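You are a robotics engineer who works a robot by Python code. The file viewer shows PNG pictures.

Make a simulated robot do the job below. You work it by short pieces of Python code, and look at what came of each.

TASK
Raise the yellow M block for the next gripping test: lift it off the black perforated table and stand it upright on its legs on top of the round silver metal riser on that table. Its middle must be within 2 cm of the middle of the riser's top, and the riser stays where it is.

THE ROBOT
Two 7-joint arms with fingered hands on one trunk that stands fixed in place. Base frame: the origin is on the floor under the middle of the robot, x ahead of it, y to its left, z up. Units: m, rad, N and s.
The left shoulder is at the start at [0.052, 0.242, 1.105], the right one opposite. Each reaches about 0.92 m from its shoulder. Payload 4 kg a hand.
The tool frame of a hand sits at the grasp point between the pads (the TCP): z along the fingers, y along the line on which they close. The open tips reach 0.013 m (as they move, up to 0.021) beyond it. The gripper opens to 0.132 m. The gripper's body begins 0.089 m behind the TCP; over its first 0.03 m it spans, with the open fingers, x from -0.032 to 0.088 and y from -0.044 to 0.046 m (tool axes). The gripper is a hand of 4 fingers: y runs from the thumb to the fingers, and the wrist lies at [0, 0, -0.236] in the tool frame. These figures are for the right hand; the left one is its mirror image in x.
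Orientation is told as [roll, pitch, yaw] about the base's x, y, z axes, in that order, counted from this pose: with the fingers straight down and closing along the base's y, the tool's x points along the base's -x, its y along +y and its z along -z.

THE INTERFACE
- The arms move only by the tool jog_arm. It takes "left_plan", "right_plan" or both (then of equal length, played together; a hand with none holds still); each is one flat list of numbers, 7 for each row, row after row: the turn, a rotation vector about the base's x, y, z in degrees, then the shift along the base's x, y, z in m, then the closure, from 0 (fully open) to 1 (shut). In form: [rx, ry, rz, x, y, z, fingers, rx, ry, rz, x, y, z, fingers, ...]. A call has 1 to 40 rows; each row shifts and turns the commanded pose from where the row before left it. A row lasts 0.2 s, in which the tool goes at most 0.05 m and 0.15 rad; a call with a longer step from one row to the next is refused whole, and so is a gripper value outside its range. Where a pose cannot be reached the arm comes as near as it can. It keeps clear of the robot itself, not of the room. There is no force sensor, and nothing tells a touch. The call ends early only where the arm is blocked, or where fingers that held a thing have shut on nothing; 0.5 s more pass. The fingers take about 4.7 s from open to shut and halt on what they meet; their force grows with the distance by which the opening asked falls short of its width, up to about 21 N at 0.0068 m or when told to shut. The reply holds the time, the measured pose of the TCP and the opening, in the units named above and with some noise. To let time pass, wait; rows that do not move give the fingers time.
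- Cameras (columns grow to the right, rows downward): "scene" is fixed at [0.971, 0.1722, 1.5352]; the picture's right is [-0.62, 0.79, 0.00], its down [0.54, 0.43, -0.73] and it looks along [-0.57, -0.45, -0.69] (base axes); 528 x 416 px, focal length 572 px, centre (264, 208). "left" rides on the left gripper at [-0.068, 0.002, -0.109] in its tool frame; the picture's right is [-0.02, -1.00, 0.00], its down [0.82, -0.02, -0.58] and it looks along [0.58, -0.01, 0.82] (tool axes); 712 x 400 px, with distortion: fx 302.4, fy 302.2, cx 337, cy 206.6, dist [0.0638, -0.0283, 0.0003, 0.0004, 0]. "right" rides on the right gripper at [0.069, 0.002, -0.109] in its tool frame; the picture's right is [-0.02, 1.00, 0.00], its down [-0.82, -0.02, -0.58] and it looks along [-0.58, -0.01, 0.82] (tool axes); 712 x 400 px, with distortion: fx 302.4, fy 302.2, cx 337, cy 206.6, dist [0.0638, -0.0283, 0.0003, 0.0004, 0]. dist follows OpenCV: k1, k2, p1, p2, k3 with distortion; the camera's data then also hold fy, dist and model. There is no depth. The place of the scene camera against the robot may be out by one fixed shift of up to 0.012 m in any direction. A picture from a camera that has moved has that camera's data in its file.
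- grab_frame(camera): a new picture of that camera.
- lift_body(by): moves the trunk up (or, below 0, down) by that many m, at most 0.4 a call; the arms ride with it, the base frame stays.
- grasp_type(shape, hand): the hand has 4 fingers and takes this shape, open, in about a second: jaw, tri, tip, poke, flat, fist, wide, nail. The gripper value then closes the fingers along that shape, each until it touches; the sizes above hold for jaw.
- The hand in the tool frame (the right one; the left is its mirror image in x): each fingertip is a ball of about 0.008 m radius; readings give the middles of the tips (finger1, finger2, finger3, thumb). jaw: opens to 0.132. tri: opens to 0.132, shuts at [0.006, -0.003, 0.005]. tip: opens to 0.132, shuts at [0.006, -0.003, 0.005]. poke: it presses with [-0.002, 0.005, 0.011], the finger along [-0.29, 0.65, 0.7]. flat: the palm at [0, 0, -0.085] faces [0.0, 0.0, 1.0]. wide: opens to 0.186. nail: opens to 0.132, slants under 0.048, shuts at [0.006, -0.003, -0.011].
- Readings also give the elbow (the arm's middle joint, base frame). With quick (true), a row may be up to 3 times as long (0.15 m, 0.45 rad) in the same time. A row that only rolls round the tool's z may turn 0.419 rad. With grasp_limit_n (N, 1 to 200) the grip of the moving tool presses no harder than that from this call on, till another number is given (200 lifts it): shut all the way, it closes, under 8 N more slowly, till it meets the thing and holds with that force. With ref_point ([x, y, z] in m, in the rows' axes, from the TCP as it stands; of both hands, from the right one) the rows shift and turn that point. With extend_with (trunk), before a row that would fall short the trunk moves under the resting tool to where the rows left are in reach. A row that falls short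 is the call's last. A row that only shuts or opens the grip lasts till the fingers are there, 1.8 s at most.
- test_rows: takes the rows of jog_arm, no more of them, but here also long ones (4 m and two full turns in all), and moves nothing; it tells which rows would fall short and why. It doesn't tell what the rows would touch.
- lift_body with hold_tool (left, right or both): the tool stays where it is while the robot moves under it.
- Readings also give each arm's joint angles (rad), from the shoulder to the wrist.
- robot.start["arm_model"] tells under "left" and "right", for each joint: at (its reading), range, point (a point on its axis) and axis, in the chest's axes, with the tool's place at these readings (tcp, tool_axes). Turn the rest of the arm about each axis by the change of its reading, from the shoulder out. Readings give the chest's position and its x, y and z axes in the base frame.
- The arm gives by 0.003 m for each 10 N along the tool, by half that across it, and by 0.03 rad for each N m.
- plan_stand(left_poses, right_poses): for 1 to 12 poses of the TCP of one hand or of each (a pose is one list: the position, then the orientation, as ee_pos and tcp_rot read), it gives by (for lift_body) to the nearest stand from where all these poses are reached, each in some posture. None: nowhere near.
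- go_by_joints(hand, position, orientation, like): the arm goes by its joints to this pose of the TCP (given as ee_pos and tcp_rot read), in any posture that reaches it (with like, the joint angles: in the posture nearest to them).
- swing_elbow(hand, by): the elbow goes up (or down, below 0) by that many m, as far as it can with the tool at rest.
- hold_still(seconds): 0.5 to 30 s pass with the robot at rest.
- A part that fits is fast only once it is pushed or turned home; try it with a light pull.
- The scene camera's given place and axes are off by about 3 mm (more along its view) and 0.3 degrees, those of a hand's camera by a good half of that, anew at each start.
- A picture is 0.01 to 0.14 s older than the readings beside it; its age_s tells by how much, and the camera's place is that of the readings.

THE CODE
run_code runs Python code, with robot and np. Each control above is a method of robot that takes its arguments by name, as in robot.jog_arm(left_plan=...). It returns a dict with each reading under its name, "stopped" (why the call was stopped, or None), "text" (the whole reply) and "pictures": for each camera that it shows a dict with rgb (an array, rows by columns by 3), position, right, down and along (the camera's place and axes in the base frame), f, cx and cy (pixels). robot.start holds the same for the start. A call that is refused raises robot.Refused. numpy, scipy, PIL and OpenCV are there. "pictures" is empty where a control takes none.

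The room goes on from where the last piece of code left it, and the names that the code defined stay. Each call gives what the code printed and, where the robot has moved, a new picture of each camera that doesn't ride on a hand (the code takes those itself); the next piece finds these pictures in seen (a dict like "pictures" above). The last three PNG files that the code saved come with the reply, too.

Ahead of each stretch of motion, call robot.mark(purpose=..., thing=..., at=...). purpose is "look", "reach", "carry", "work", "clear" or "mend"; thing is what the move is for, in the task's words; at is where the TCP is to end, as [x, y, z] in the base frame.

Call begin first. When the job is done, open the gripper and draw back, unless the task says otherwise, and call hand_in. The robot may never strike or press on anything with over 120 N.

Request:
begin()

```text
The code runs in /workdir/runs/start0.
time: 0.0
left_ee_pos: [0.4705, 0.0217, 1.1629]
left_tcp_rot: [-0.001, 0.0, 0.0]
left_gripper_width: 0.1319
left_shape: jaw
left_fingertips: [[-0.0176, 0.0745, 0.0052], [0.0185, 0.0747, 0.0046], [0.018, -0.074, 0.0052], [-0.0181, -0.0741, 0.005]]
left_joint angles: [2.126, 0.243, -1.297, 1.412, -1.183, 1.984, -0.26]
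left_elbow: [0.364, 0.2955, 1.2598]
right_ee_pos: [0.4427, -0.3853, 1.1029]
right_tcp_rot: [0.0, 0.001, -0.002]
right_gripper_width: 0.1319
right_shape: jaw
right_fingertips: [[0.0179, 0.0742, 0.0052], [-0.0178, 0.0743, 0.005], [-0.0188, -0.0737, 0.0047], [0.0184, -0.0737, 0.0046]]
right_joint angles: [2.217, 1.145, -1.543, 1.777, -1.234, 2.011, 2.283]
right_elbow: [0.2021, -0.5523, 1.1909]
trunk travel left (down, up): [-0.333, 0.423]
chest position: [0.0344, -0.0003, 1.1067]
chest axes: [[0.9922, -0.0002, -0.125], [0.0002, 1.0, 0.0], [0.125, -0.0001, 0.9922]]
at 0 s; pictures: scene
```

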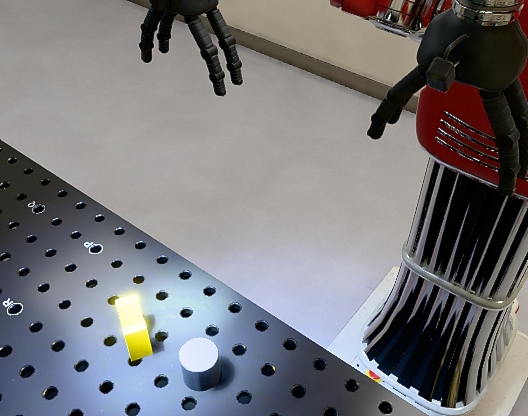

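```python
from PIL import Image
import pprint
print(robot.start.keys())
print(robot.start['text'])
P={}
for c in ['scene','left','right']:
    r=robot.grab_frame(camera=c)
    p=r['pictures'][c]; P[c]=p
    print(c,{k:v for k,v in p.items() if k!='rgb'})
    im=Image.fromarray(p['rgb'])
    if c=='scene':
        im.crop((90,270,250,416)).resize((1120,1022),Image.BICUBIC).save('s.png')
    else: im.resize((1424,800),Image.BICUBIC).save(c+'.png')
pprint.pprint(robot.start['arm_model'])
```

```text
dict_keys(['stopped', 'text', 'time', 'left_ee_pos', 'left_tcp_rot', 'left_gripper_width', 'left_shape', 'left_fingertips', 'left_joint angles', 'left_elbow', 'right_ee_pos', 'right_tcp_rot', 'right_gripper_width', 'right_shape', 'right_fingertips', 'right_joint angles', 'right_elbow', 'trunk travel left (down, up)', 'chest position', 'chest axes', 'pictures', 'arm_model'])
time: 0.0
left_ee_pos: [0.4705, 0.0217, 1.1629]
left_tcp_rot: [-0.001, 0.0, 0.0]
left_gripper_width: 0.1319
left_shape: jaw
left_fingertips: [[-0.0176, 0.0745, 0.0052], [0.0185, 0.0747, 0.0046], [0.018, -0.074, 0.0052], [-0.0181, -0.0741, 0.005]]
left_joint angles: [2.126, 0.243, -1.297, 1.412, -1.183, 1.984, -0.26]
left_elbow: [0.364, 0.2955, 1.2598]
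right_ee_pos: [0.4427, -0.3853, 1.1029]
right_tcp_rot: [0.0, 0.001, -0.002]
right_gripper_width: 0.1319
right_shape: jaw
right_fingertips: [[0.0179, 0.0742, 0.0052], [-0.0178, 0.0743, 0.005], [-0.0188, -0.0737, 0.0047], [0.0184, -0.0737, 0.0046]]
right_joint angles: [2.217, 1.145, -1.543, 1.777, -1.234, 2.011, 2.283]
right_elbow: [0.2021, -0.5523, 1.1909]
trunk travel left (down, up): [-0.333, 0.423]
chest position: [0.0344, -0.0003, 1.1067]
chest axes: [[0.9922, -0.0002, -0.125], [0.0002, 1.0, 0.0], [0.125, -0.0001, 0.9922]]
scene {'position': array([0.971 , 0.1722, 1.5352]), 'right': array([-0.6184,  0.7859,  0.    ]), 'down': array([ 0.5412,  0.4258, -0.7251]), 'along': array([-0.5699, -0.4484, -0.6886]), 'f': 571.5, 'cx': 264.0, 'cy': 208.0, 'age_s': 0.017}
left {'position': array([0.5397, 0.0223, 1.2721]), 'right': array([ 0.0237, -0.9997, -0.0013]), 'down': array([-0.816 , -0.02  ,  0.5777]), 'along': array([-0.5776, -0.0126, -0.8162]), 'f': 302.4, 'cx': 337.0, 'cy': 206.6, 'fy': 302.2, 'dist': array([ 0.0638, -0.0283,  0.0003,  0.0004,  0.    ]), 'model': 'radial', 'age_s': 0.03}
right {'position': array([ 0.3759, -0.3831,  1.2118]), 'right': array([0.0264, 0.9997, 0.    ]), 'down': array([ 0.8166, -0.0216,  0.5767]), 'along': array([ 0.5765, -0.0152, -0.8169]), 'f': 302.4, 'cx': 337.0, 'cy': 206.6, 'fy': 302.2, 'dist': array([ 0.0638, -0.0283,  0.0003,  0.0004,  0.    ]), 'model': 'radial', 'age_s': 0.022}
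{'left': {'at': [2.12668,
                 0.24295,
                 -1.29626,
                 1.41267,
                 -1.18316,
                 1.98496,
                 -0.26023],
          'axis': [[0.0, -1.0, 0.0],
                   [-0.5284, 0.0, 0.849],
                   [-0.8241, -0.2405, -0.5129],
                   [0.564, -0.2632, -0.7827],
                   [-0.1824, 0.8847, -0.4289],
                   [0.9588, 0.2567, 0.1217],
                   [-0.1259, 0.0001, 0.992]],
          'point': [[0.0188, 0.1705, 0.0014],
                    [0.0188, 0.2424, 0.0014],
                    [0.1062, 0.268, 0.0558],
                    [0.3118, 0.2987, 0.1936],
                    [0.3557, 0.2181, 0.2523],
                    [0.3962, 0.0218, 0.3475],
                    [0.4031, 0.0218, 0.293]],
          'range': [[-1.15192, 2.96706],
                    [-0.40143, 2.56563],
                    [-2.56563, 2.56563],
                    [0.03491, 2.51327],
                    [-2.86234, 2.86234],
                    [-2.00713, 2.00713],
                    [-3.00197, 3.00197]],
          'slides': [False, False, False, False, False, False, False],
          'tcp': [0.426, 0.0217, 0.1131],
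          'tool_axes': [[-0.992, 0.0005, -0.1259],
                        [0.0006, 1.0, -0.0001],
                        [0.1259, -0.0001, -0.992]]},
 'right': {'at': [2.21674,
                  1.14563,
                  -1.54217,
                  1.77744,
                  -1.23342,
                  2.01097,
                  2.28272],
           'axis': [[0.0, -1.0, 0.0],
                    [0.6027, 0.0, -0.798],
                    [0.3291, -0.911, 0.2486],
                    [-0.6232, -0.0118, 0.782],
                    [0.6268, 0.5905, 0.5084],
                    [-0.6477, 0.7576, -0.0814],
                    [0.1249, 0.0002, -0.9922]],
           'point': [[0.0188, -0.1704, 0.0014],
                     [0.0188, -0.2423, 0.0014],
                     [0.0537, -0.339, 0.0278],
                     [0.157, -0.5518, 0.1069],
                     [0.2369, -0.515, 0.1712],
                     [0.3761, -0.3839, 0.284],
                     [0.3829, -0.3839, 0.2294]],
           'range': [[-1.15192, 2.96706],
                     [-0.40143, 2.56563],
                     [-2.56563, 2.56563],
                     [0.03491, 2.51327],
                     [-2.86234, 2.86234],
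                     [-2.00713, 2.00713],
                     [-3.00197, 3.00197]],
           'slides': [False, False, False, False, False, False, False],
           'tcp': [0.4056, -0.3839, 0.0495],
           'tool_axes': [[-0.9922, 0.0007, -0.1249],
                         [0.0007, 1.0, 0.0003],
                         [0.1249, 0.0002, -0.9922]]}}
at 0 s; pictures: s.png, left.png, right.png
```

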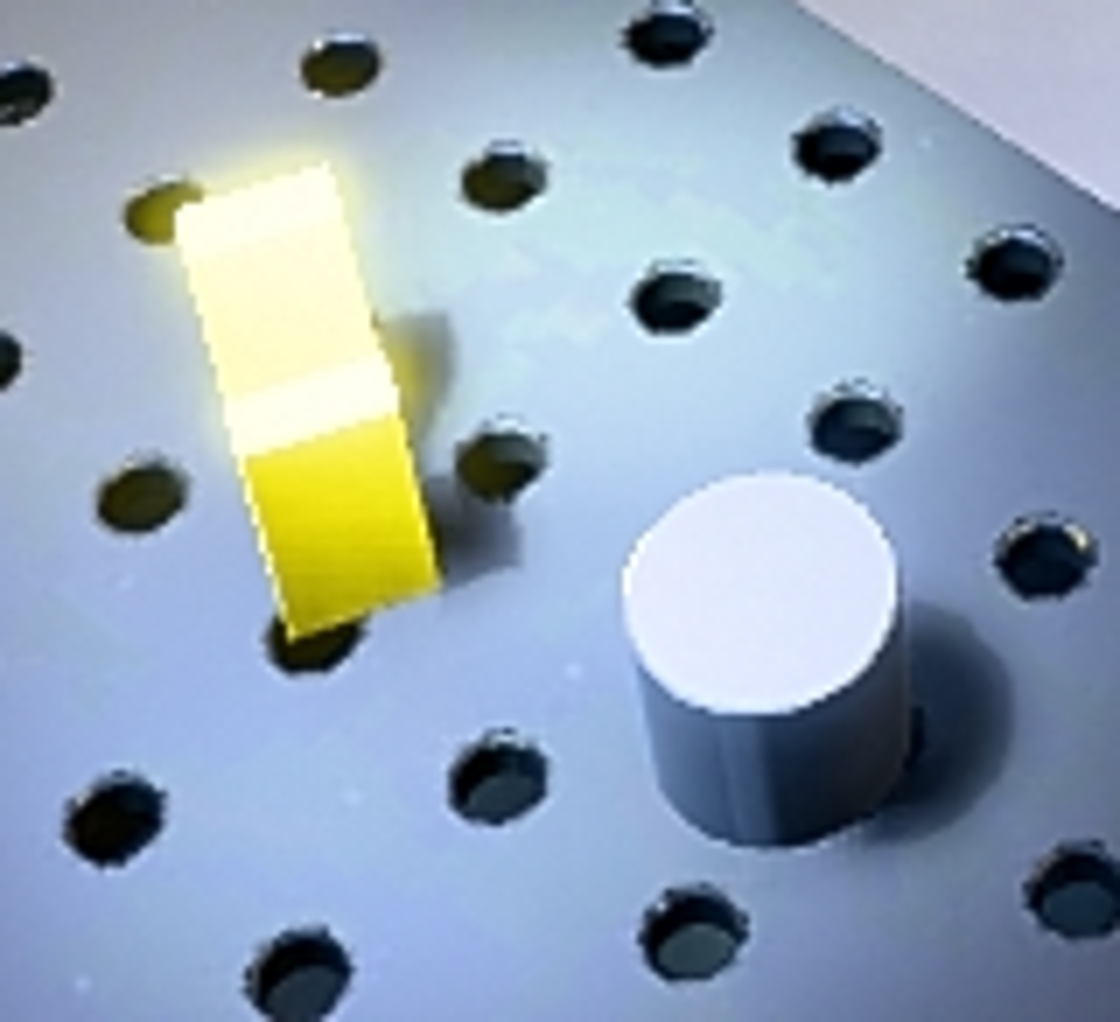

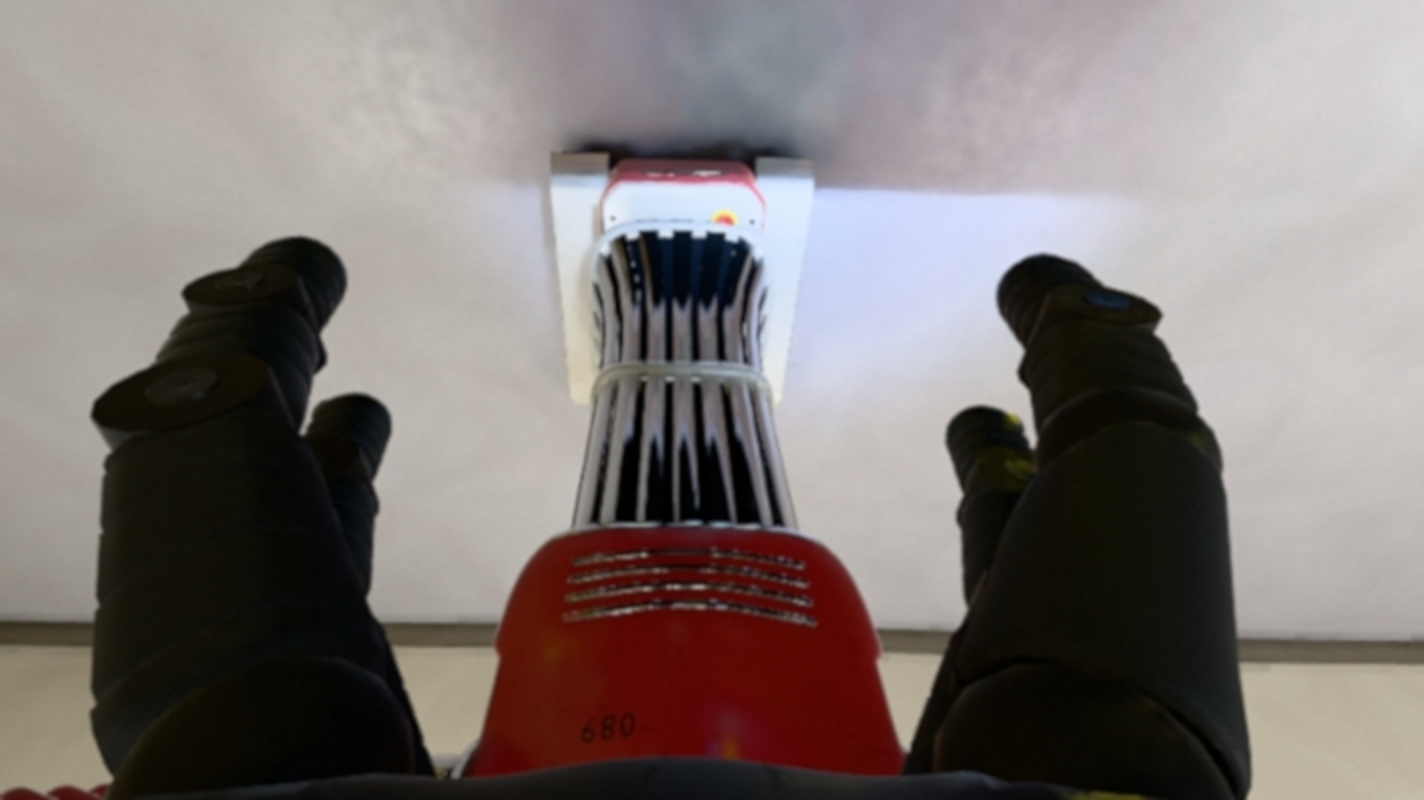

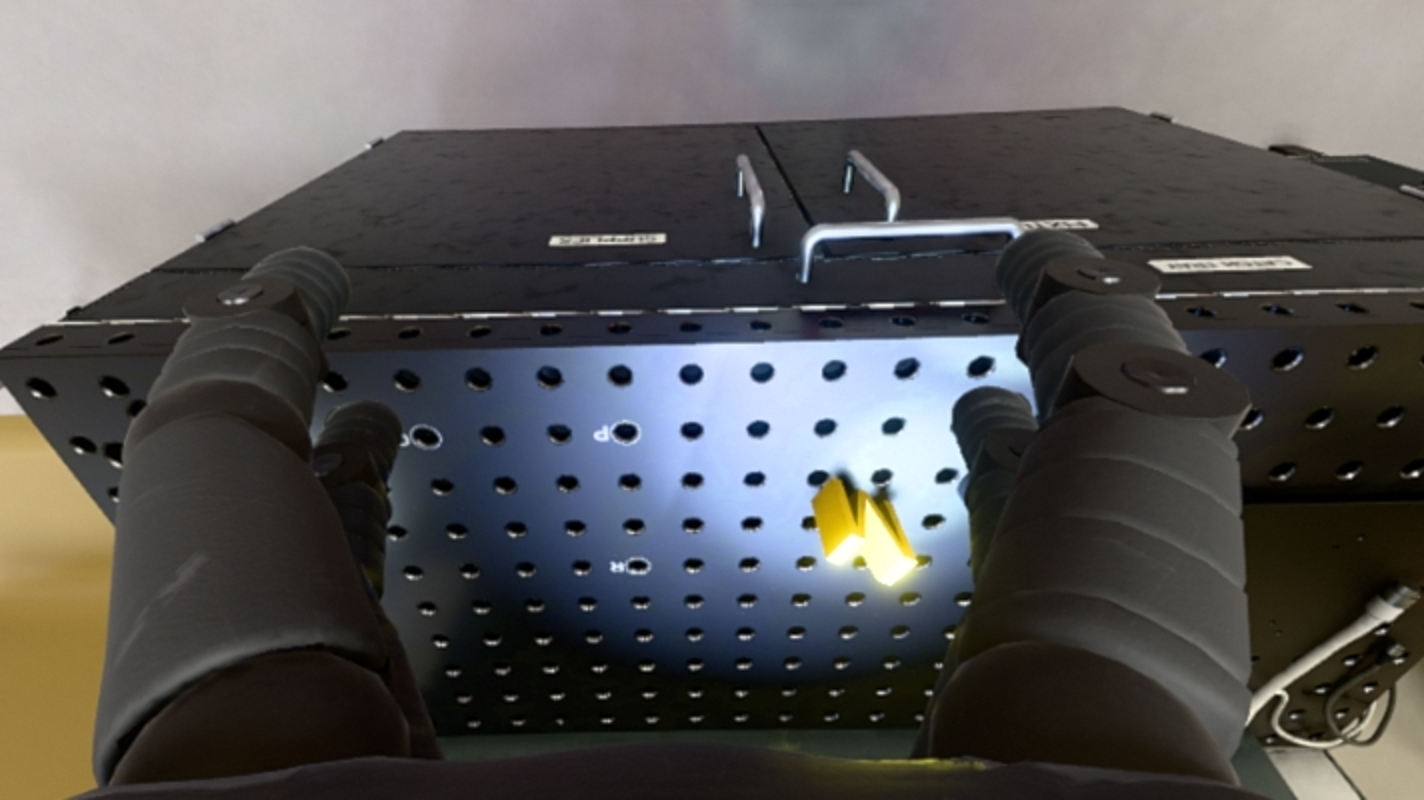

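```python
import cv2
def ray(p,u,v):
    if 'dist' in p:
        K=np.array([[p['f'],0,p['cx']],[0,p['fy'],p['cy']],[0,0,1]])
        x,y=cv2.undistortPoints(np.array([[[u,v]]],float),K,np.array(p['dist']))[0,0]
    else: x,y=(u-p['cx'])/p['f'],(v-p['cy'])/p['f']
    d=p['along']+x*p['right']+y*p['down']
    return np.array(p['position']),d/np.linalg.norm(d)
def proj(p,X):
    X=np.atleast_2d(X)-p['position']
    z=X@p['along'];x=X@p['right']/z;y=X@p['down']/z
    if 'dist' in p:
        k1,k2,p1,p2,k3=p['dist'];r2=x*x+y*y;k=1+k1*r2+k2*r2**2+k3*r2**3
        x,y=x*k+2*p1*x*y+p2*(r2+2*x*x),y*k+p1*(r2+2*y*y)+2*p2*x*y
    return np.c_[p['f']*x+p['cx'],p.get('fy',p['f'])*y+p['cy']]
def tri(*rs):
    A=np.zeros((3,3));b=np.zeros(3)
    for o,d in rs:
        M=np.eye(3)-np.outer(d,d);A+=M;b+=M@o
    X=np.linalg.solve(A,b)
    return X,[np.linalg.norm(np.cross(X-o,d)) for o,d in rs]
def onz(p,u,v,z):
    o,d=ray(p,u,v);return o+d*(z-o[2])/d[2]
def crop(p,box,s,name):
    Image.fromarray(p['rgb']).crop(box).resize(((box[2]-box[0])*s,(box[3]-box[1])*s),Image.BICUBIC).save(name)
np.set_printoptions(precision=4,suppress=True)
for a,b in [((96,249),(312.5,216)),((15,309),(318.5,283)),((39,209),(212.5,218.3))]:
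    print(tri(ray(P['scene'],*a),ray(P['right'],*b)))
crop(P['right'],(390,220,480,310),12,'r.png')
crop(P['scene'],(0,130,400,416),3,'s.png')
```

```text
(array([ 0.6478, -0.4274,  0.8502]), [np.float64(0.0005327583086960556), np.float64(0.0005327583086960915)])
(array([ 0.7986, -0.428 ,  0.8488]), [np.float64(0.0009737951443968856), np.float64(0.0009737951443968469)])
(array([ 0.6481, -0.5769,  0.8509]), [np.float64(0.0013375572910117772), np.float64(0.0013375572910118295)])
at 0 s; pictures: r.png, s.png
```

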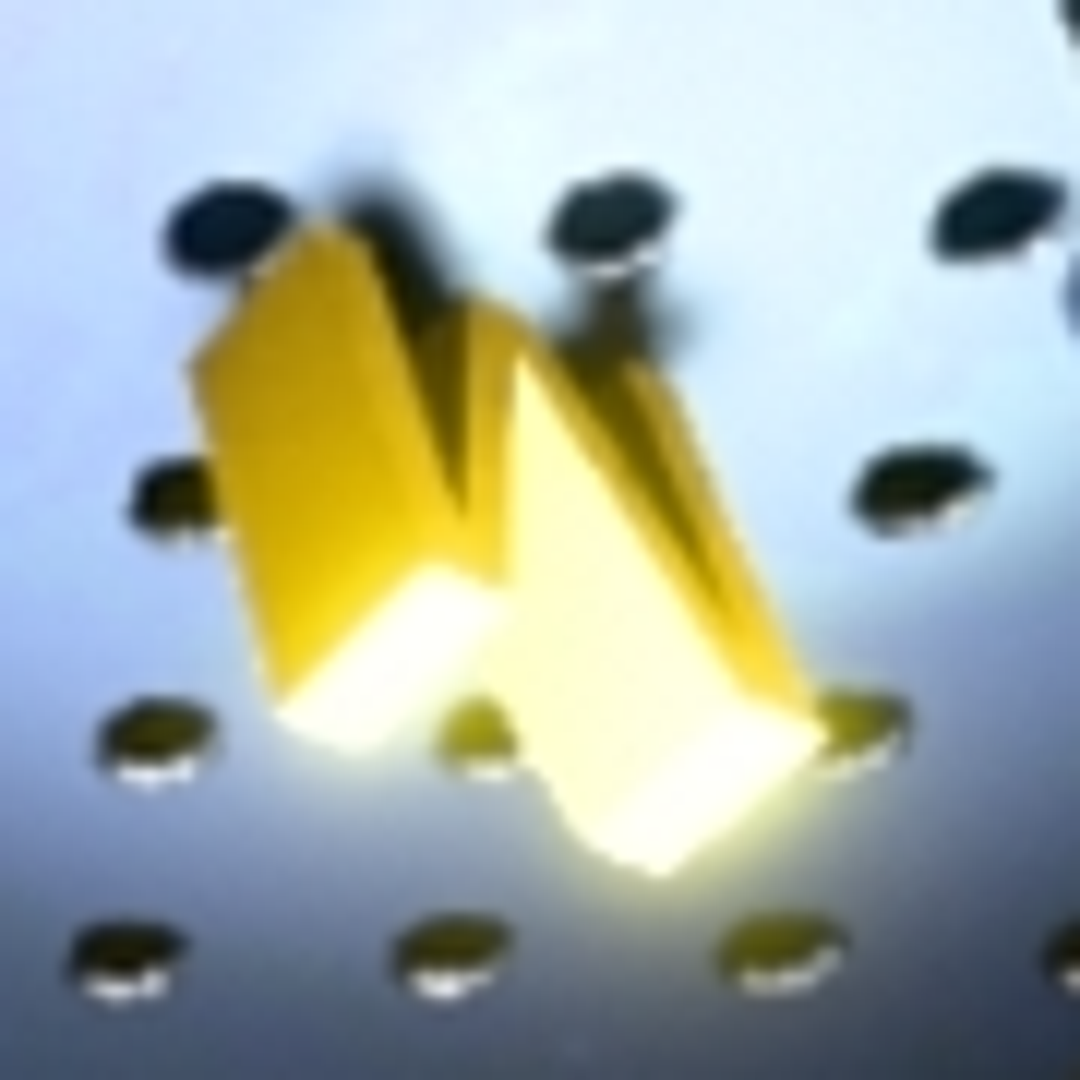

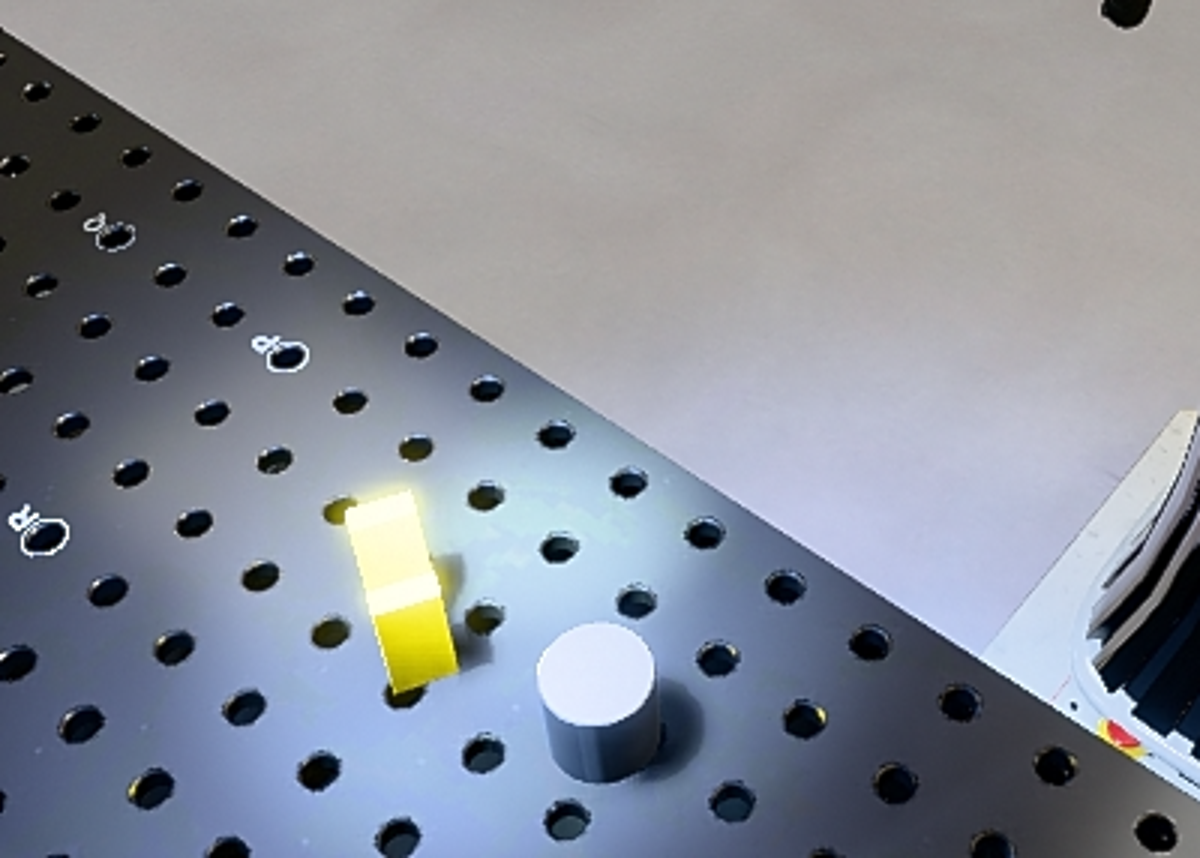

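```python
S=lambda x,y:(x/7+90-.5,y/7+270-.5)
Rr=lambda x,y:(x/12+390-.5,y/12+220-.5)
ps,pr=P['scene'],P['right']
for n,a,b in [('top -y +x',(175,210),(278,715)),('top -y -x',(328,163),(435,565)),('top +y +x',(245,458),(665,878)),('top +y -x',(402,410),(825,735)),('bot +y -x',(440,588),(665,370))]:
    print(n,tri(ray(ps,*S(*a)),ray(pr,*Rr(*b))))
for a in [(288,640),(440,588)]: print('s',onz(ps,*S(*a),0.85))
for a in [(320,220),(190,370),(665,370),(360,232),(470,298),(515,312),(630,358)]: print('r',onz(pr,*Rr(*a),0.85))
from scipy.optimize import least_squares
top=[(623,590),(898,590),(775,472),(745,714),(660,518),(860,502),(660,680),(860,672)]
bot=[(780,846),(700,828),(660,785),(860,822),(905,765)]
def res(q):
    x,y,r,h=q
    return [np.linalg.norm(onz(ps,*S(*a),h)[:2]-[x,y])-r for a in top]+[np.linalg.norm(onz(ps,*S(*a),0.85)[:2]-[x,y])-r for a in bot]
f=least_squares(res,[0.7,-0.15,0.03,0.9]);print(f.x,f.fun)
```

```text
top -y +x (array([ 0.7212, -0.2823,  0.9103]), [np.float64(0.00042783739855018345), np.float64(0.0004278373985501995)])
top -y -x (array([ 0.6951, -0.2671,  0.9108]), [np.float64(0.000451358768603578), np.float64(0.0004513587686034502)])
top +y +x (array([ 0.7514, -0.23  ,  0.9099]), [np.float64(0.0006336779027278183), np.float64(0.0006336779027276756)])
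top +y -x (array([ 0.726 , -0.2152,  0.9093]), [np.float64(0.0004724043238023287), np.float64(0.0004724043238024875)])
bot +y -x (array([ 0.7255, -0.2166,  0.8469]), [np.float64(0.00022901822048529392), np.float64(0.00022901822048543524)])
s [ 0.753  -0.2298  0.85  ]
s [ 0.7267 -0.2151  0.85  ]
r [ 0.6946 -0.2671  0.85  ]
r [ 0.721  -0.2813  0.85  ]
r [ 0.7223 -0.2179  0.85  ]
r [ 0.6968 -0.2616  0.85  ]
r [ 0.7087 -0.2457  0.85  ]
r [ 0.7114 -0.2394  0.85  ]
r [ 0.72   -0.2229  0.85  ]
[ 0.7076 -0.1418  0.0252  0.8975] [ 0.0002 -0.0004  0.0001  0.0001  0.0001 -0.0002 -0.0002  0.0002 -0.0004
 -0.0001 -0.      0.0005  0.0001]
at 0 s; pictures: none, as the robot has not moved
```

```python
from scipy.spatial.transform import Rotation as Rot
yaw=np.radians(59.6)
for y2 in [59.6,30,90,120,140,-40]:
    poses=[[0.7234,-0.2486,0.90,0,0,yaw],[0.7234,-0.2486,0.98,0,0,yaw],[0.7076,-0.1418,0.95,0,0,np.radians(y2)],[0.7076,-0.1418,1.03,0,0,np.radians(y2)]]
    try: print(y2,robot.plan_stand(right_poses=poses)['text'])
    except Exception as e: print(e)
print(robot.test_rows(right_plan=[0,0,59.6,0.7234-0.4427,-0.2486+0.3853,0.98-1.1029,0, 0,0,0,0,0,-0.08,0, 0,0,0,0,0,0.08,0, 0,0,0,-0.016,0.107,0,0, 0,0,0,0,0,-0.03,0])['text'])
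def avg(c,n=8):
    L=[robot.grab_frame(camera=c)['pictures'][c] for _ in range(n)]
    p=dict(L[0]); p['rgb']=np.mean([l['rgb'] for l in L],0).round().astype(np.uint8)
    for k in ['position','right','down','along']: p[k]=np.mean([l[k] for l in L],0)
    return p
S0=avg('scene');R0=avg('right')
crop(R0,(390,220,480,310),12,'r.png')
```

```text
59.6 by: None
30 by: None
90 by: None
120 by: None
140 by: None
-40 by: None
every row is in reach
right fingertips at the last pose, as now bent (base frame): [[0.634, -0.118, 0.946], [0.652, -0.087, 0.946], [0.779, -0.162, 0.946], [0.761, -0.193, 0.946]]
at 0 s; pictures: scene, r.png
```

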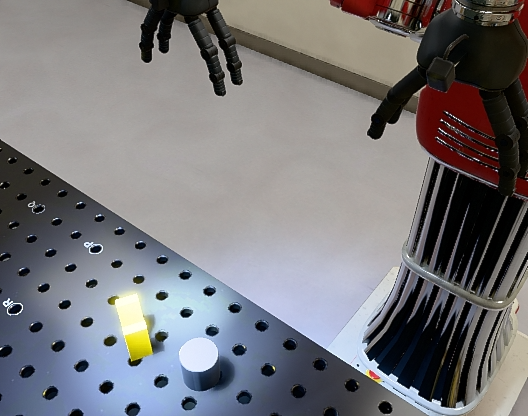

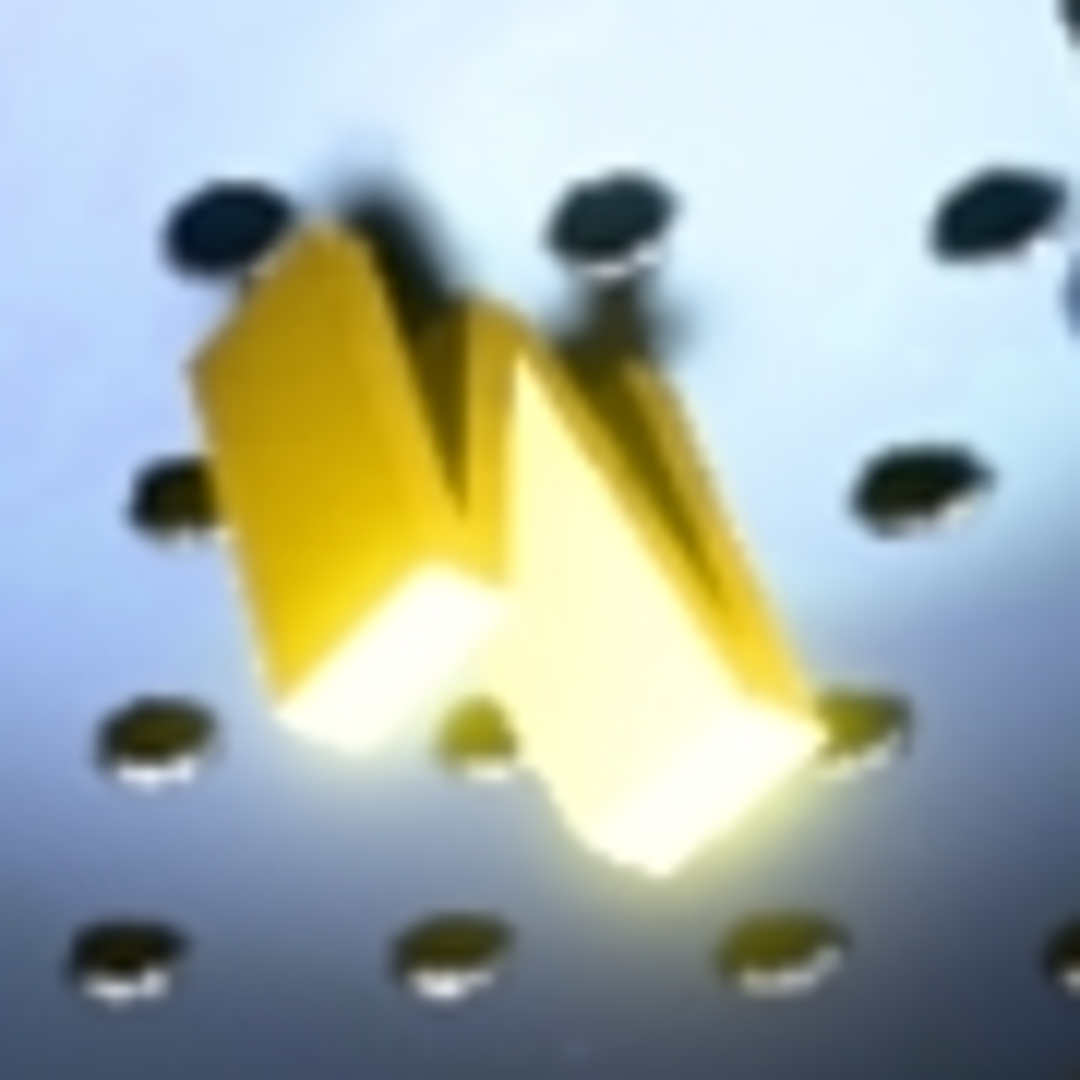

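```python
am=robot.start['arm_model']['right']
Cp=np.array(robot.start['chest position']);Ca=np.array(robot.start['chest axes']).T
def fk(q):
    R=np.eye(3);t=np.zeros(3);pts=[]
    for i in range(7):
        a=np.array(am['axis'][i]);p=np.array(am['point'][i])
        pts.append(Cp+Ca@(R@p+t))
        Ri=Rot.from_rotvec(a/np.linalg.norm(a)*(q[i]-am['at'][i])).as_matrix()
        t=t+R@(p-Ri@p);R=R@Ri
    return Cp+Ca@(R@am['tcp']+t),Ca@R@np.array(am['tool_axes']).T,np.array(pts)
q0=np.array(am['at']);print(fk(q0))
for e in [0.035,0.1,0.2,0.3,0.5,0.7,0.9]:
    q=q0.copy();q[3]=e;pts=fk(q)[2];print(e,np.linalg.norm(pts[5]-pts[1]))
print(np.linalg.norm(np.array([0.7234,-0.2486,0.9+0.236])-pts[1]),np.linalg.norm(np.array([0.7076,-0.1418,1.0+0.236])-pts[1]))
for x in [0.6,0.65,0.68,0.7,0.72]:
    print(x,robot.plan_stand(right_poses=[[x,-0.2486,0.90,0,0,yaw]])['text'])
B=np.array([0.7234,-0.2486,0.85]);u=np.array([np.cos(yaw),np.sin(yaw),0]);n=np.array([-np.sin(yaw),np.cos(yaw),0]);ez=np.array([0,0,1.])
def rect(p,O,a,b,ra,rb,s=10000):
    A,Bq=np.meshgrid(np.arange(ra[0],ra[1],1/s),np.arange(rb[1],rb[0],-1/s))
    X=O+A.reshape(-1,1)*a+Bq.reshape(-1,1)*b
    uv=proj(p,X).astype(np.float32)
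    return cv2.remap(p['rgb'],uv[:,0].reshape(A.shape),uv[:,1].reshape(A.shape),cv2.INTER_CUBIC)
Image.fromarray(rect(R0,B+0.015*n,u,ez,(-.045,.045),(-.015,.075))).save('r.png')
```

```text
(array([ 0.4429, -0.3843,  1.1051]), array([[-1.0001,  0.0009, -0.0001],
       [ 0.0009,  1.    ,  0.0003],
       [ 0.0001,  0.0002, -1.0001]]), array([[ 0.0532, -0.1707,  1.1057],
       [ 0.0532, -0.2426,  1.1057],
       [ 0.0911, -0.3393,  1.1276],
       [ 0.2034, -0.5521,  1.1931],
       [ 0.2907, -0.5154,  1.247 ],
       [ 0.443 , -0.3843,  1.3415],
       [ 0.4429, -0.3843,  1.2864]]))
0.035 0.6811604172524613
0.1 0.6824171917296266
0.2 0.6829452805532603
0.3 0.6817689748449203
0.5 0.6743191584055418
0.7 0.6601423442945229
0.9 0.6393807732571276
0.6709296974635022 0.6748296087298381
0.6 by: 0.0
0.65 by: -0.1
0.68 by: -0.1
0.7 by: -0.1
0.72 by: None
at 0 s; pictures: scene, r.png
```

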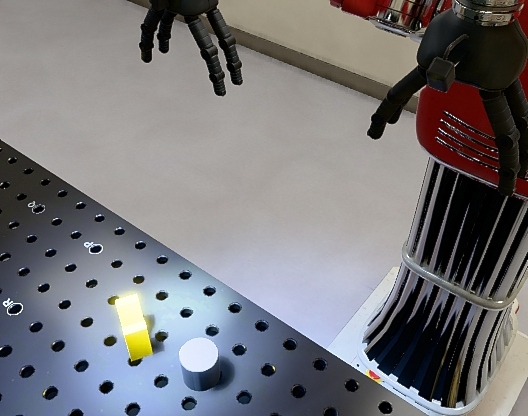

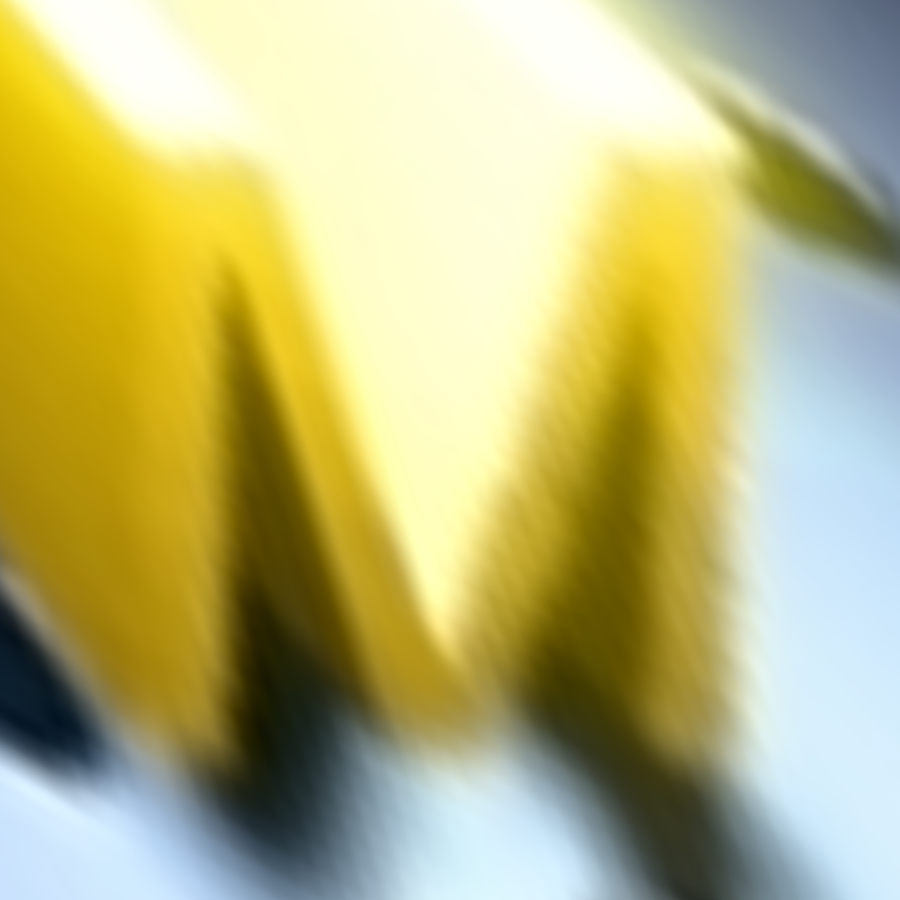

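```python
cmd={'p':np.array([0.4427,-0.3853,1.1029]),'yaw':-0.1,'g':0.0}
def path(ctrl,yaw1,g1,N,ease=True):
    pts=[cmd['p']]+[np.array(c,float) for c in ctrl]
    rows=[];lp=cmd['p'];ly=cmd['yaw'];W=[]
    for i in range(1,N+1):
        t=i/N;s=(0.5-0.5*np.cos(np.pi*t)) if ease else t
        Q=list(pts)
        while len(Q)>1: Q=[a*(1-s)+b*s for a,b in zip(Q[:-1],Q[1:])]
        y=cmd['yaw']+(yaw1-cmd['yaw'])*s
        rows+=[0,0,y-ly,*(Q[0]-lp),cmd['g']+(g1-cmd['g'])*t];lp=Q[0];ly=y
        W.append(np.linalg.norm(lp+[0,0,0.236]-np.array([0.0532,-0.2426,1.1057])))
    rows=[float(x) for x in rows]
    A=np.array(rows).reshape(-1,7)
    print('max step',np.linalg.norm(A[:,3:6],axis=1).max(),np.abs(A[:,2]).max(),'max wrist',max(W))
    return rows,{'p':lp,'yaw':ly,'g':g1}
def show(r):
    print({k:v for k,v in r.items() if k.startswith('right') or k in('stopped','time','chest position')})
rows,new=path([[0.58,-0.318,1.08],[0.705,-0.258,1.01],[0.7234,-0.2486,0.95]],59.6,0.5,15)
t=robot.test_rows(right_plan=rows)['text'];print(t)
if t.startswith('every row'):
    robot.mark(purpose='reach',thing='yellow M block',at=[0.7234,-0.2486,0.95])
    r=robot.jog_arm(right_plan=rows);cmd=new;show(r)
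    R1=avg('right');S1=avg('scene')
    crop(R1,(0,0,712,400),2,'r.png')
```

```text
max step 0.04149084278225194 6.240349257078908 max wrist 0.6750200959971489
every row is in reach
right fingertips at the last pose, as now bent (base frame): [[0.65, -0.225, 0.946], [0.668, -0.194, 0.946], [0.795, -0.269, 0.946], [0.777, -0.3, 0.946]]
{'stopped': None, 'time': 4.3, 'right_ee_pos': [0.7222, -0.247, 0.9511], 'right_tcp_rot': [0.002, -0.004, 1.036], 'right_gripper_width': 0.0655, 'right_shape': 'jaw', 'right_fingertips': [[0.0181, 0.0406, 0.0049], [-0.0183, 0.0414, 0.0051], [-0.0183, -0.0401, 0.005], [0.0184, -0.0411, 0.0051]], 'right_joint angles': [1.845, 0.246, -1.672, 0.499, -1.442, 1.665, 0.785], 'right_elbow': [0.3995, -0.302, 1.1516], "right joints allow a turn about the tool's z of": [2.269, -3.665], 'chest position': [0.0346, -0.0003, 1.1068]}
at 4 s; pictures: scene, r.png
```

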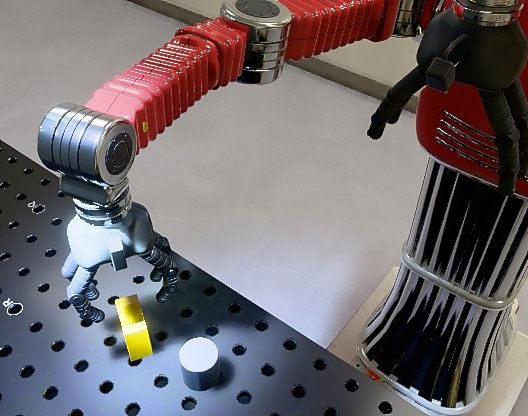

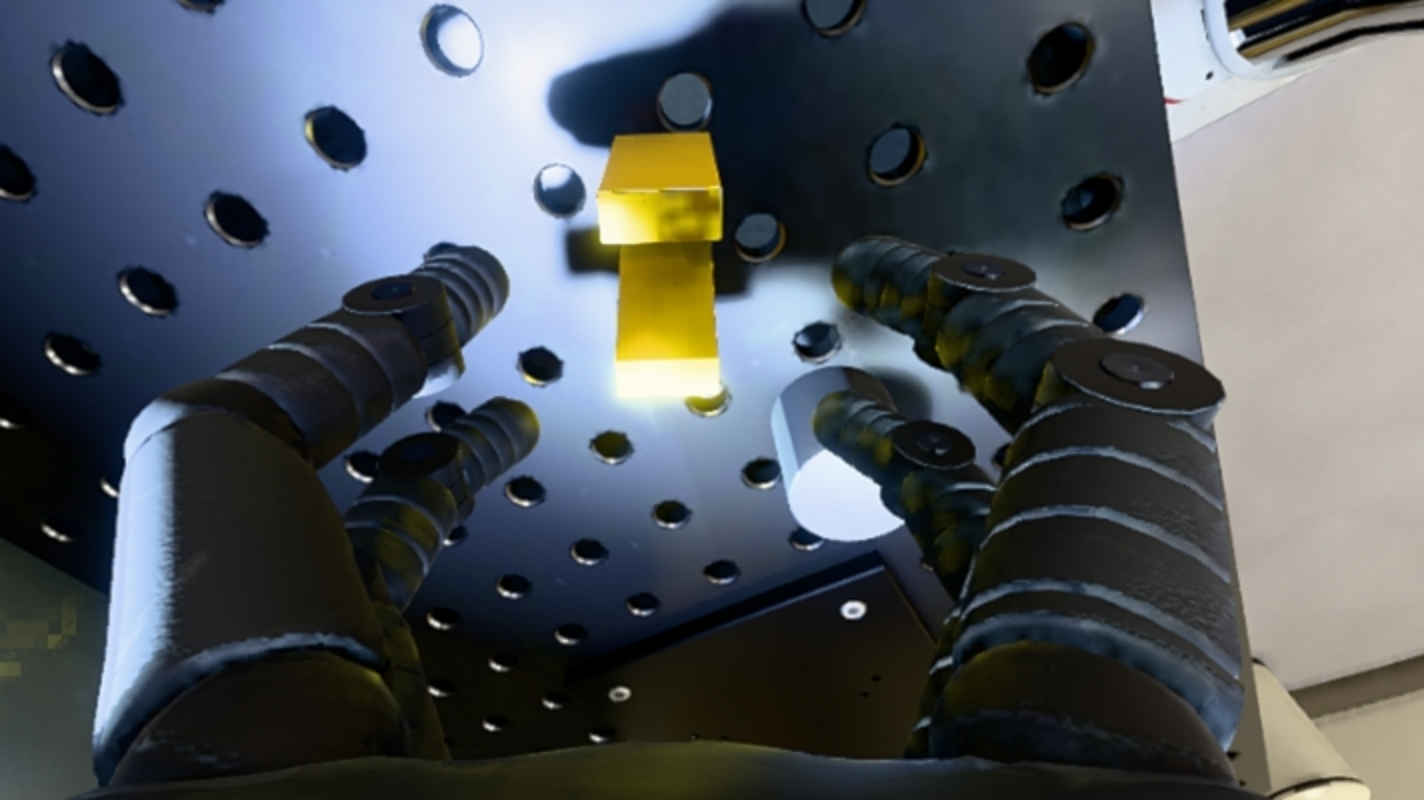

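```python
H=lambda x,y:(x/2-.5,y/2-.5)
T=[]
for nme,a,b,c in [('top -y +x',(175,210),(278,715),(597,193)),('top -y -x',(328,163),(435,565),(722,189)),('top +y +x',(245,458),(665,878),(617,397)),('top +y -x',(402,410),(825,735),(719,395))]:
    print(nme,tri(ray(ps,*S(*a)),ray(pr,*Rr(*b)),ray(R1,*H(*c))),tri(ray(pr,*Rr(*b)),ray(R1,*H(*c)))[0],onz(R1,*H(*c),0.91));T.append(onz(R1,*H(*c),0.91))
print(np.mean(T,0))
for c in [(615,135),(709,132)]:print(onz(R1,*H(*c),0.85))
# hole grid fit
hs=[(86,77),(451,40),(336,137),(236,219),(147,289),(72,354),(559,190),(685,101),(896,155),(1060,57),(1092,201),(759,236),(540,365),(817,341),(611,446),(524,490),(670,514),(588,551),(513,586),(721,571),(642,604)]
for z in [0.845,0.85,0.855]:
    X=np.array([onz(R1,*H(*h),z)[:2] for h in hs]);ij=np.round((X-[0.648,-0.4275])/0.05)
    def rs(q):
        c,s=np.cos(q[3]),np.sin(q[3]);return (ij@np.array([[c,s],[-s,c]])*q[2]+q[:2]-X).ravel()
    f=least_squares(rs,[0.648,-0.4275,0.05,0]);print(z,f.x,f.x[2],np.abs(f.fun).max())
def overlay(p,polys,box,s,name):
    im=np.array(Image.fromarray(p['rgb']).crop(box).resize(((box[2]-box[0])*s,(box[3]-box[1])*s),Image.BICUBIC))
    for X in polys:
        uv=(proj(p,np.array(X))+.5-box[:2])*s
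        cv2.polylines(im,[np.round(uv).astype(np.int32)],True,(255,0,0),1,cv2.LINE_AA)
    Image.fromarray(im).save(name)
def circ(c,r,z):
    a=np.linspace(0,2*np.pi,60);return np.c_[c[0]+r*np.cos(a),c[1]+r*np.sin(a),a*0+z]
Mo=np.array([(-30,0),(-30,60),(-18.5,60),(0,9),(18.5,60),(30,60),(30,0),(22,0),(22,50),(4,0),(-4,0),(-22,50),(-22,0)])/1000
def Mp(B,u,n,ez=ez): return [B+s*0.015*n+Mo[:,:1]*u+Mo[:,1:]*ez for s in(-1,1)]+[[B+s*0.015*n+a*u+b*ez for s in(-1,1)] for a,b in Mo[[0,1,2,4,5,6]]]
C=[0.7076,-0.1418]
overlay(R1,Mp(B,u,n)+[circ(C,.025,.85),circ(C,.025,.8975)],(270,50,480,290),5,'r.png')
overlay(S1,Mp(B,u,n)+[circ(C,.025,.85),circ(C,.025,.8975)],(50,240,250,416),6,'s.png')
```

```text
top -y +x (array([ 0.723 , -0.2815,  0.9108]), [np.float64(0.0014232856844460565), np.float64(0.001820863812368591), np.float64(0.0024980738887424208)]) [ 0.7271 -0.28    0.9048] [ 0.7257 -0.2808  0.91  ]
top -y -x (array([ 0.6971, -0.2665,  0.9109]), [np.float64(0.0016927658335028153), np.float64(0.0016874173703326602), np.float64(0.0025725935746555525)]) [ 0.7001 -0.2648  0.9058] [ 0.6997 -0.2657  0.91  ]
top +y +x (array([ 0.753 , -0.2299,  0.9103]), [np.float64(0.0019039300881231228), np.float64(0.0010081259907510187), np.float64(0.002418035824473794)]) [ 0.7578 -0.2279  0.9054] [ 0.7557 -0.2299  0.91  ]
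top +y -x (array([ 0.7274, -0.2147,  0.9097]), [np.float64(0.0014977316898216817), np.float64(0.0011502699221835717), np.float64(0.0020197775191582836)]) [ 0.7303 -0.213   0.9063] [ 0.7295 -0.2144  0.91  ]
[ 0.7277 -0.2477  0.91  ]
[ 0.7254 -0.282   0.85  ]
[ 0.6996 -0.2669  0.85  ]
0.845 [ 0.652  -0.4297  0.0506  0.0035] 0.0505698605154019 0.0008336521919558859
0.85 [ 0.6529 -0.4268  0.0494  0.0035] 0.049396001171996086 0.000814300934557588
0.855 [ 0.6537 -0.4239  0.0482  0.0035] 0.0482221418285438 0.0007949496765517761
at 4 s; pictures: r.png, s.png
```

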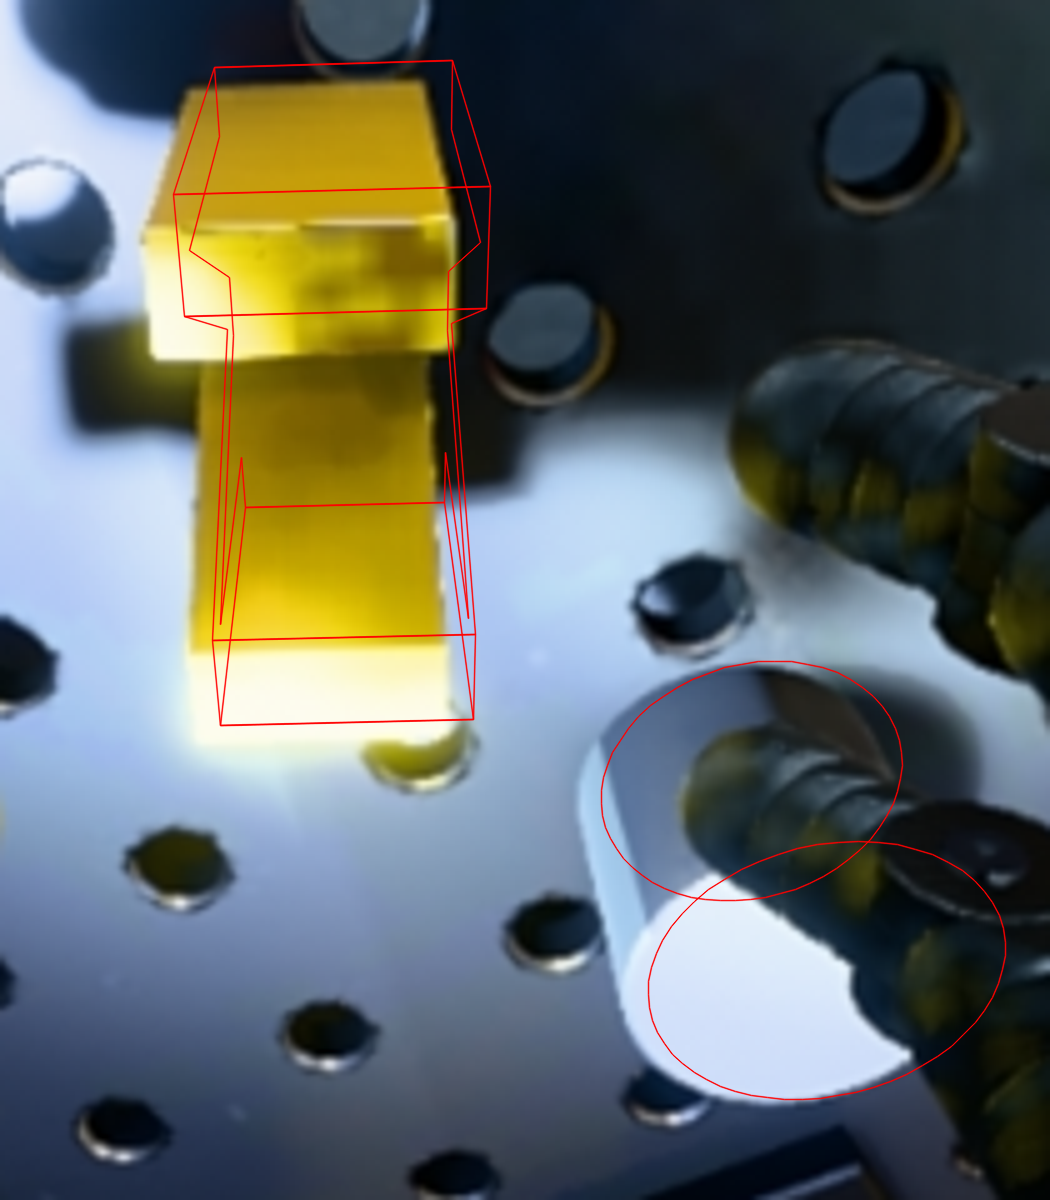

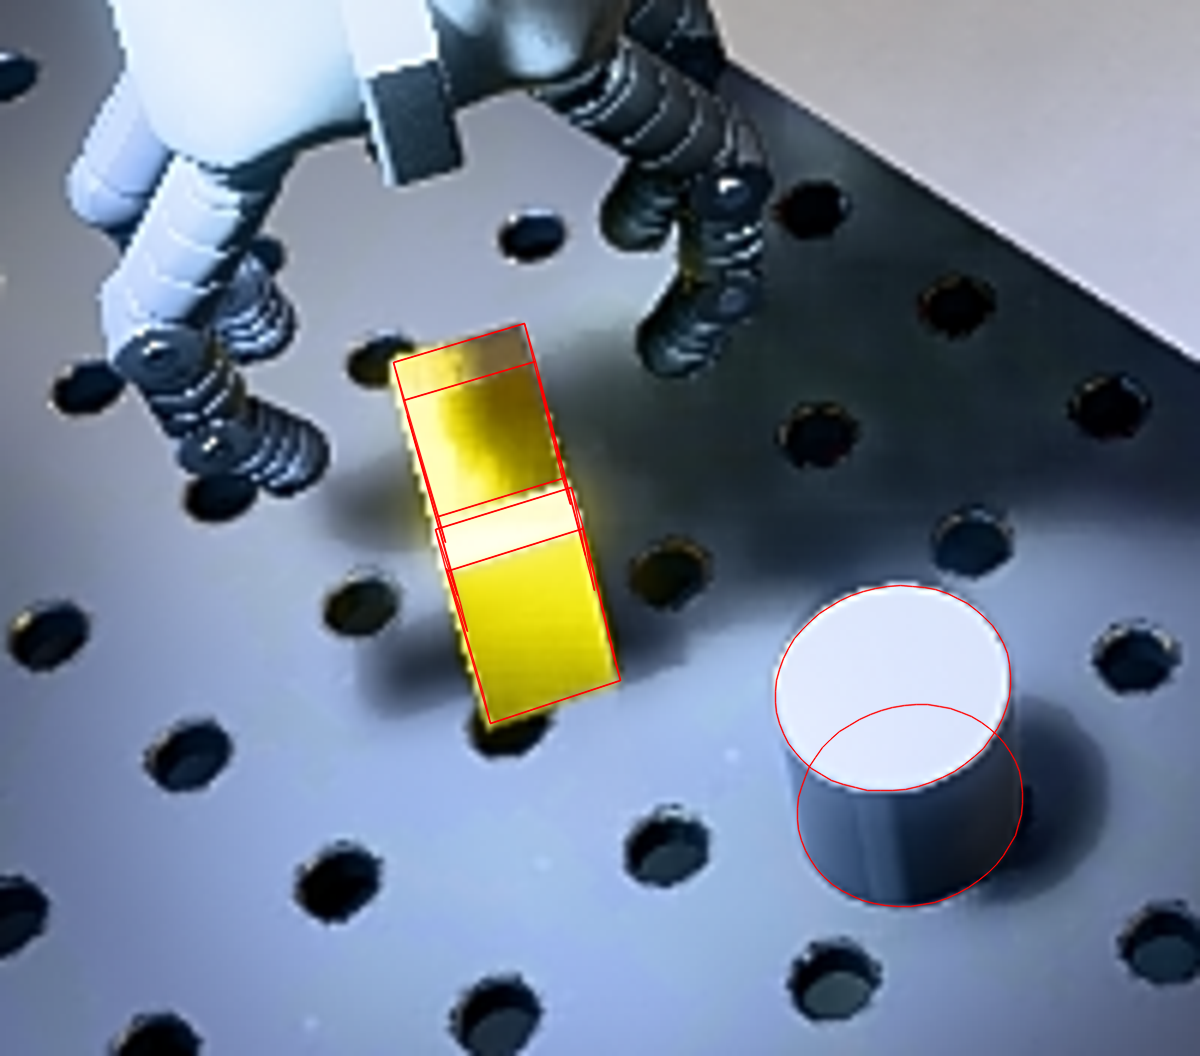

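```python
def state(n=12):
    L=[robot.grab_frame(camera='right') for _ in range(n)]
    return L
L=state(2);print(L[0].keys())
def toolR(rpy): return Rot.from_euler('xyz',rpy).as_matrix()@np.diag([-1.,1,-1])
def ball(p,X,r=0.008):
    d=X-p['position'];d/=np.linalg.norm(d);a=np.cross(d,[0,0,1.]);a/=np.linalg.norm(a);b=np.cross(d,a)
    t=np.linspace(0,2*np.pi,40)[:,None];return X+r*(np.cos(t)*a+np.sin(t)*b)
r1=r
tips=np.array(r1['right_ee_pos'])+np.array(r1['right_fingertips'])@toolR(r1['right_tcp_rot']).T
overlay(R1,[ball(R1,X) for X in tips],(190,90,490,260),5,'r.png')
overlay(S1,[ball(S1,X) for X in tips],(55,255,190,335),10,'s.png')
print({k:v for k,v in R1.items() if k!='rgb'})
print(toolR(r1['right_tcp_rot']).T@(R1['position']-r1['right_ee_pos']))
st=robot.start
tl=np.array(st['left_ee_pos'])+np.array(st['left_fingertips'])@toolR(st['left_tcp_rot']).T
tr=np.array(st['right_ee_pos'])+np.array(st['right_fingertips'])@toolR(st['right_tcp_rot']).T
overlay(S0,[ball(S0,X) for X in tr],(125,20,260,110),10,'s0.png')
```

```text
dict_keys(['stopped', 'text', 'taken', 'pictures'])
{'position': array([ 0.6878, -0.3063,  1.0604]), 'right': array([-0.849 ,  0.5284,  0.0003]), 'down': array([0.4306, 0.6917, 0.5799]), 'along': array([ 0.3062,  0.4924, -0.8147]), 'f': 302.4, 'cx': 337.0, 'cy': 206.6, 'fy': 302.2, 'dist': array([ 0.0638, -0.0283,  0.0003,  0.0004,  0.    ]), 'model': 'radial', 'age_s': 0.035}
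[ 0.0681 -0.0004 -0.1096]
at 4 s; pictures: r.png, s.png, s0.png
```

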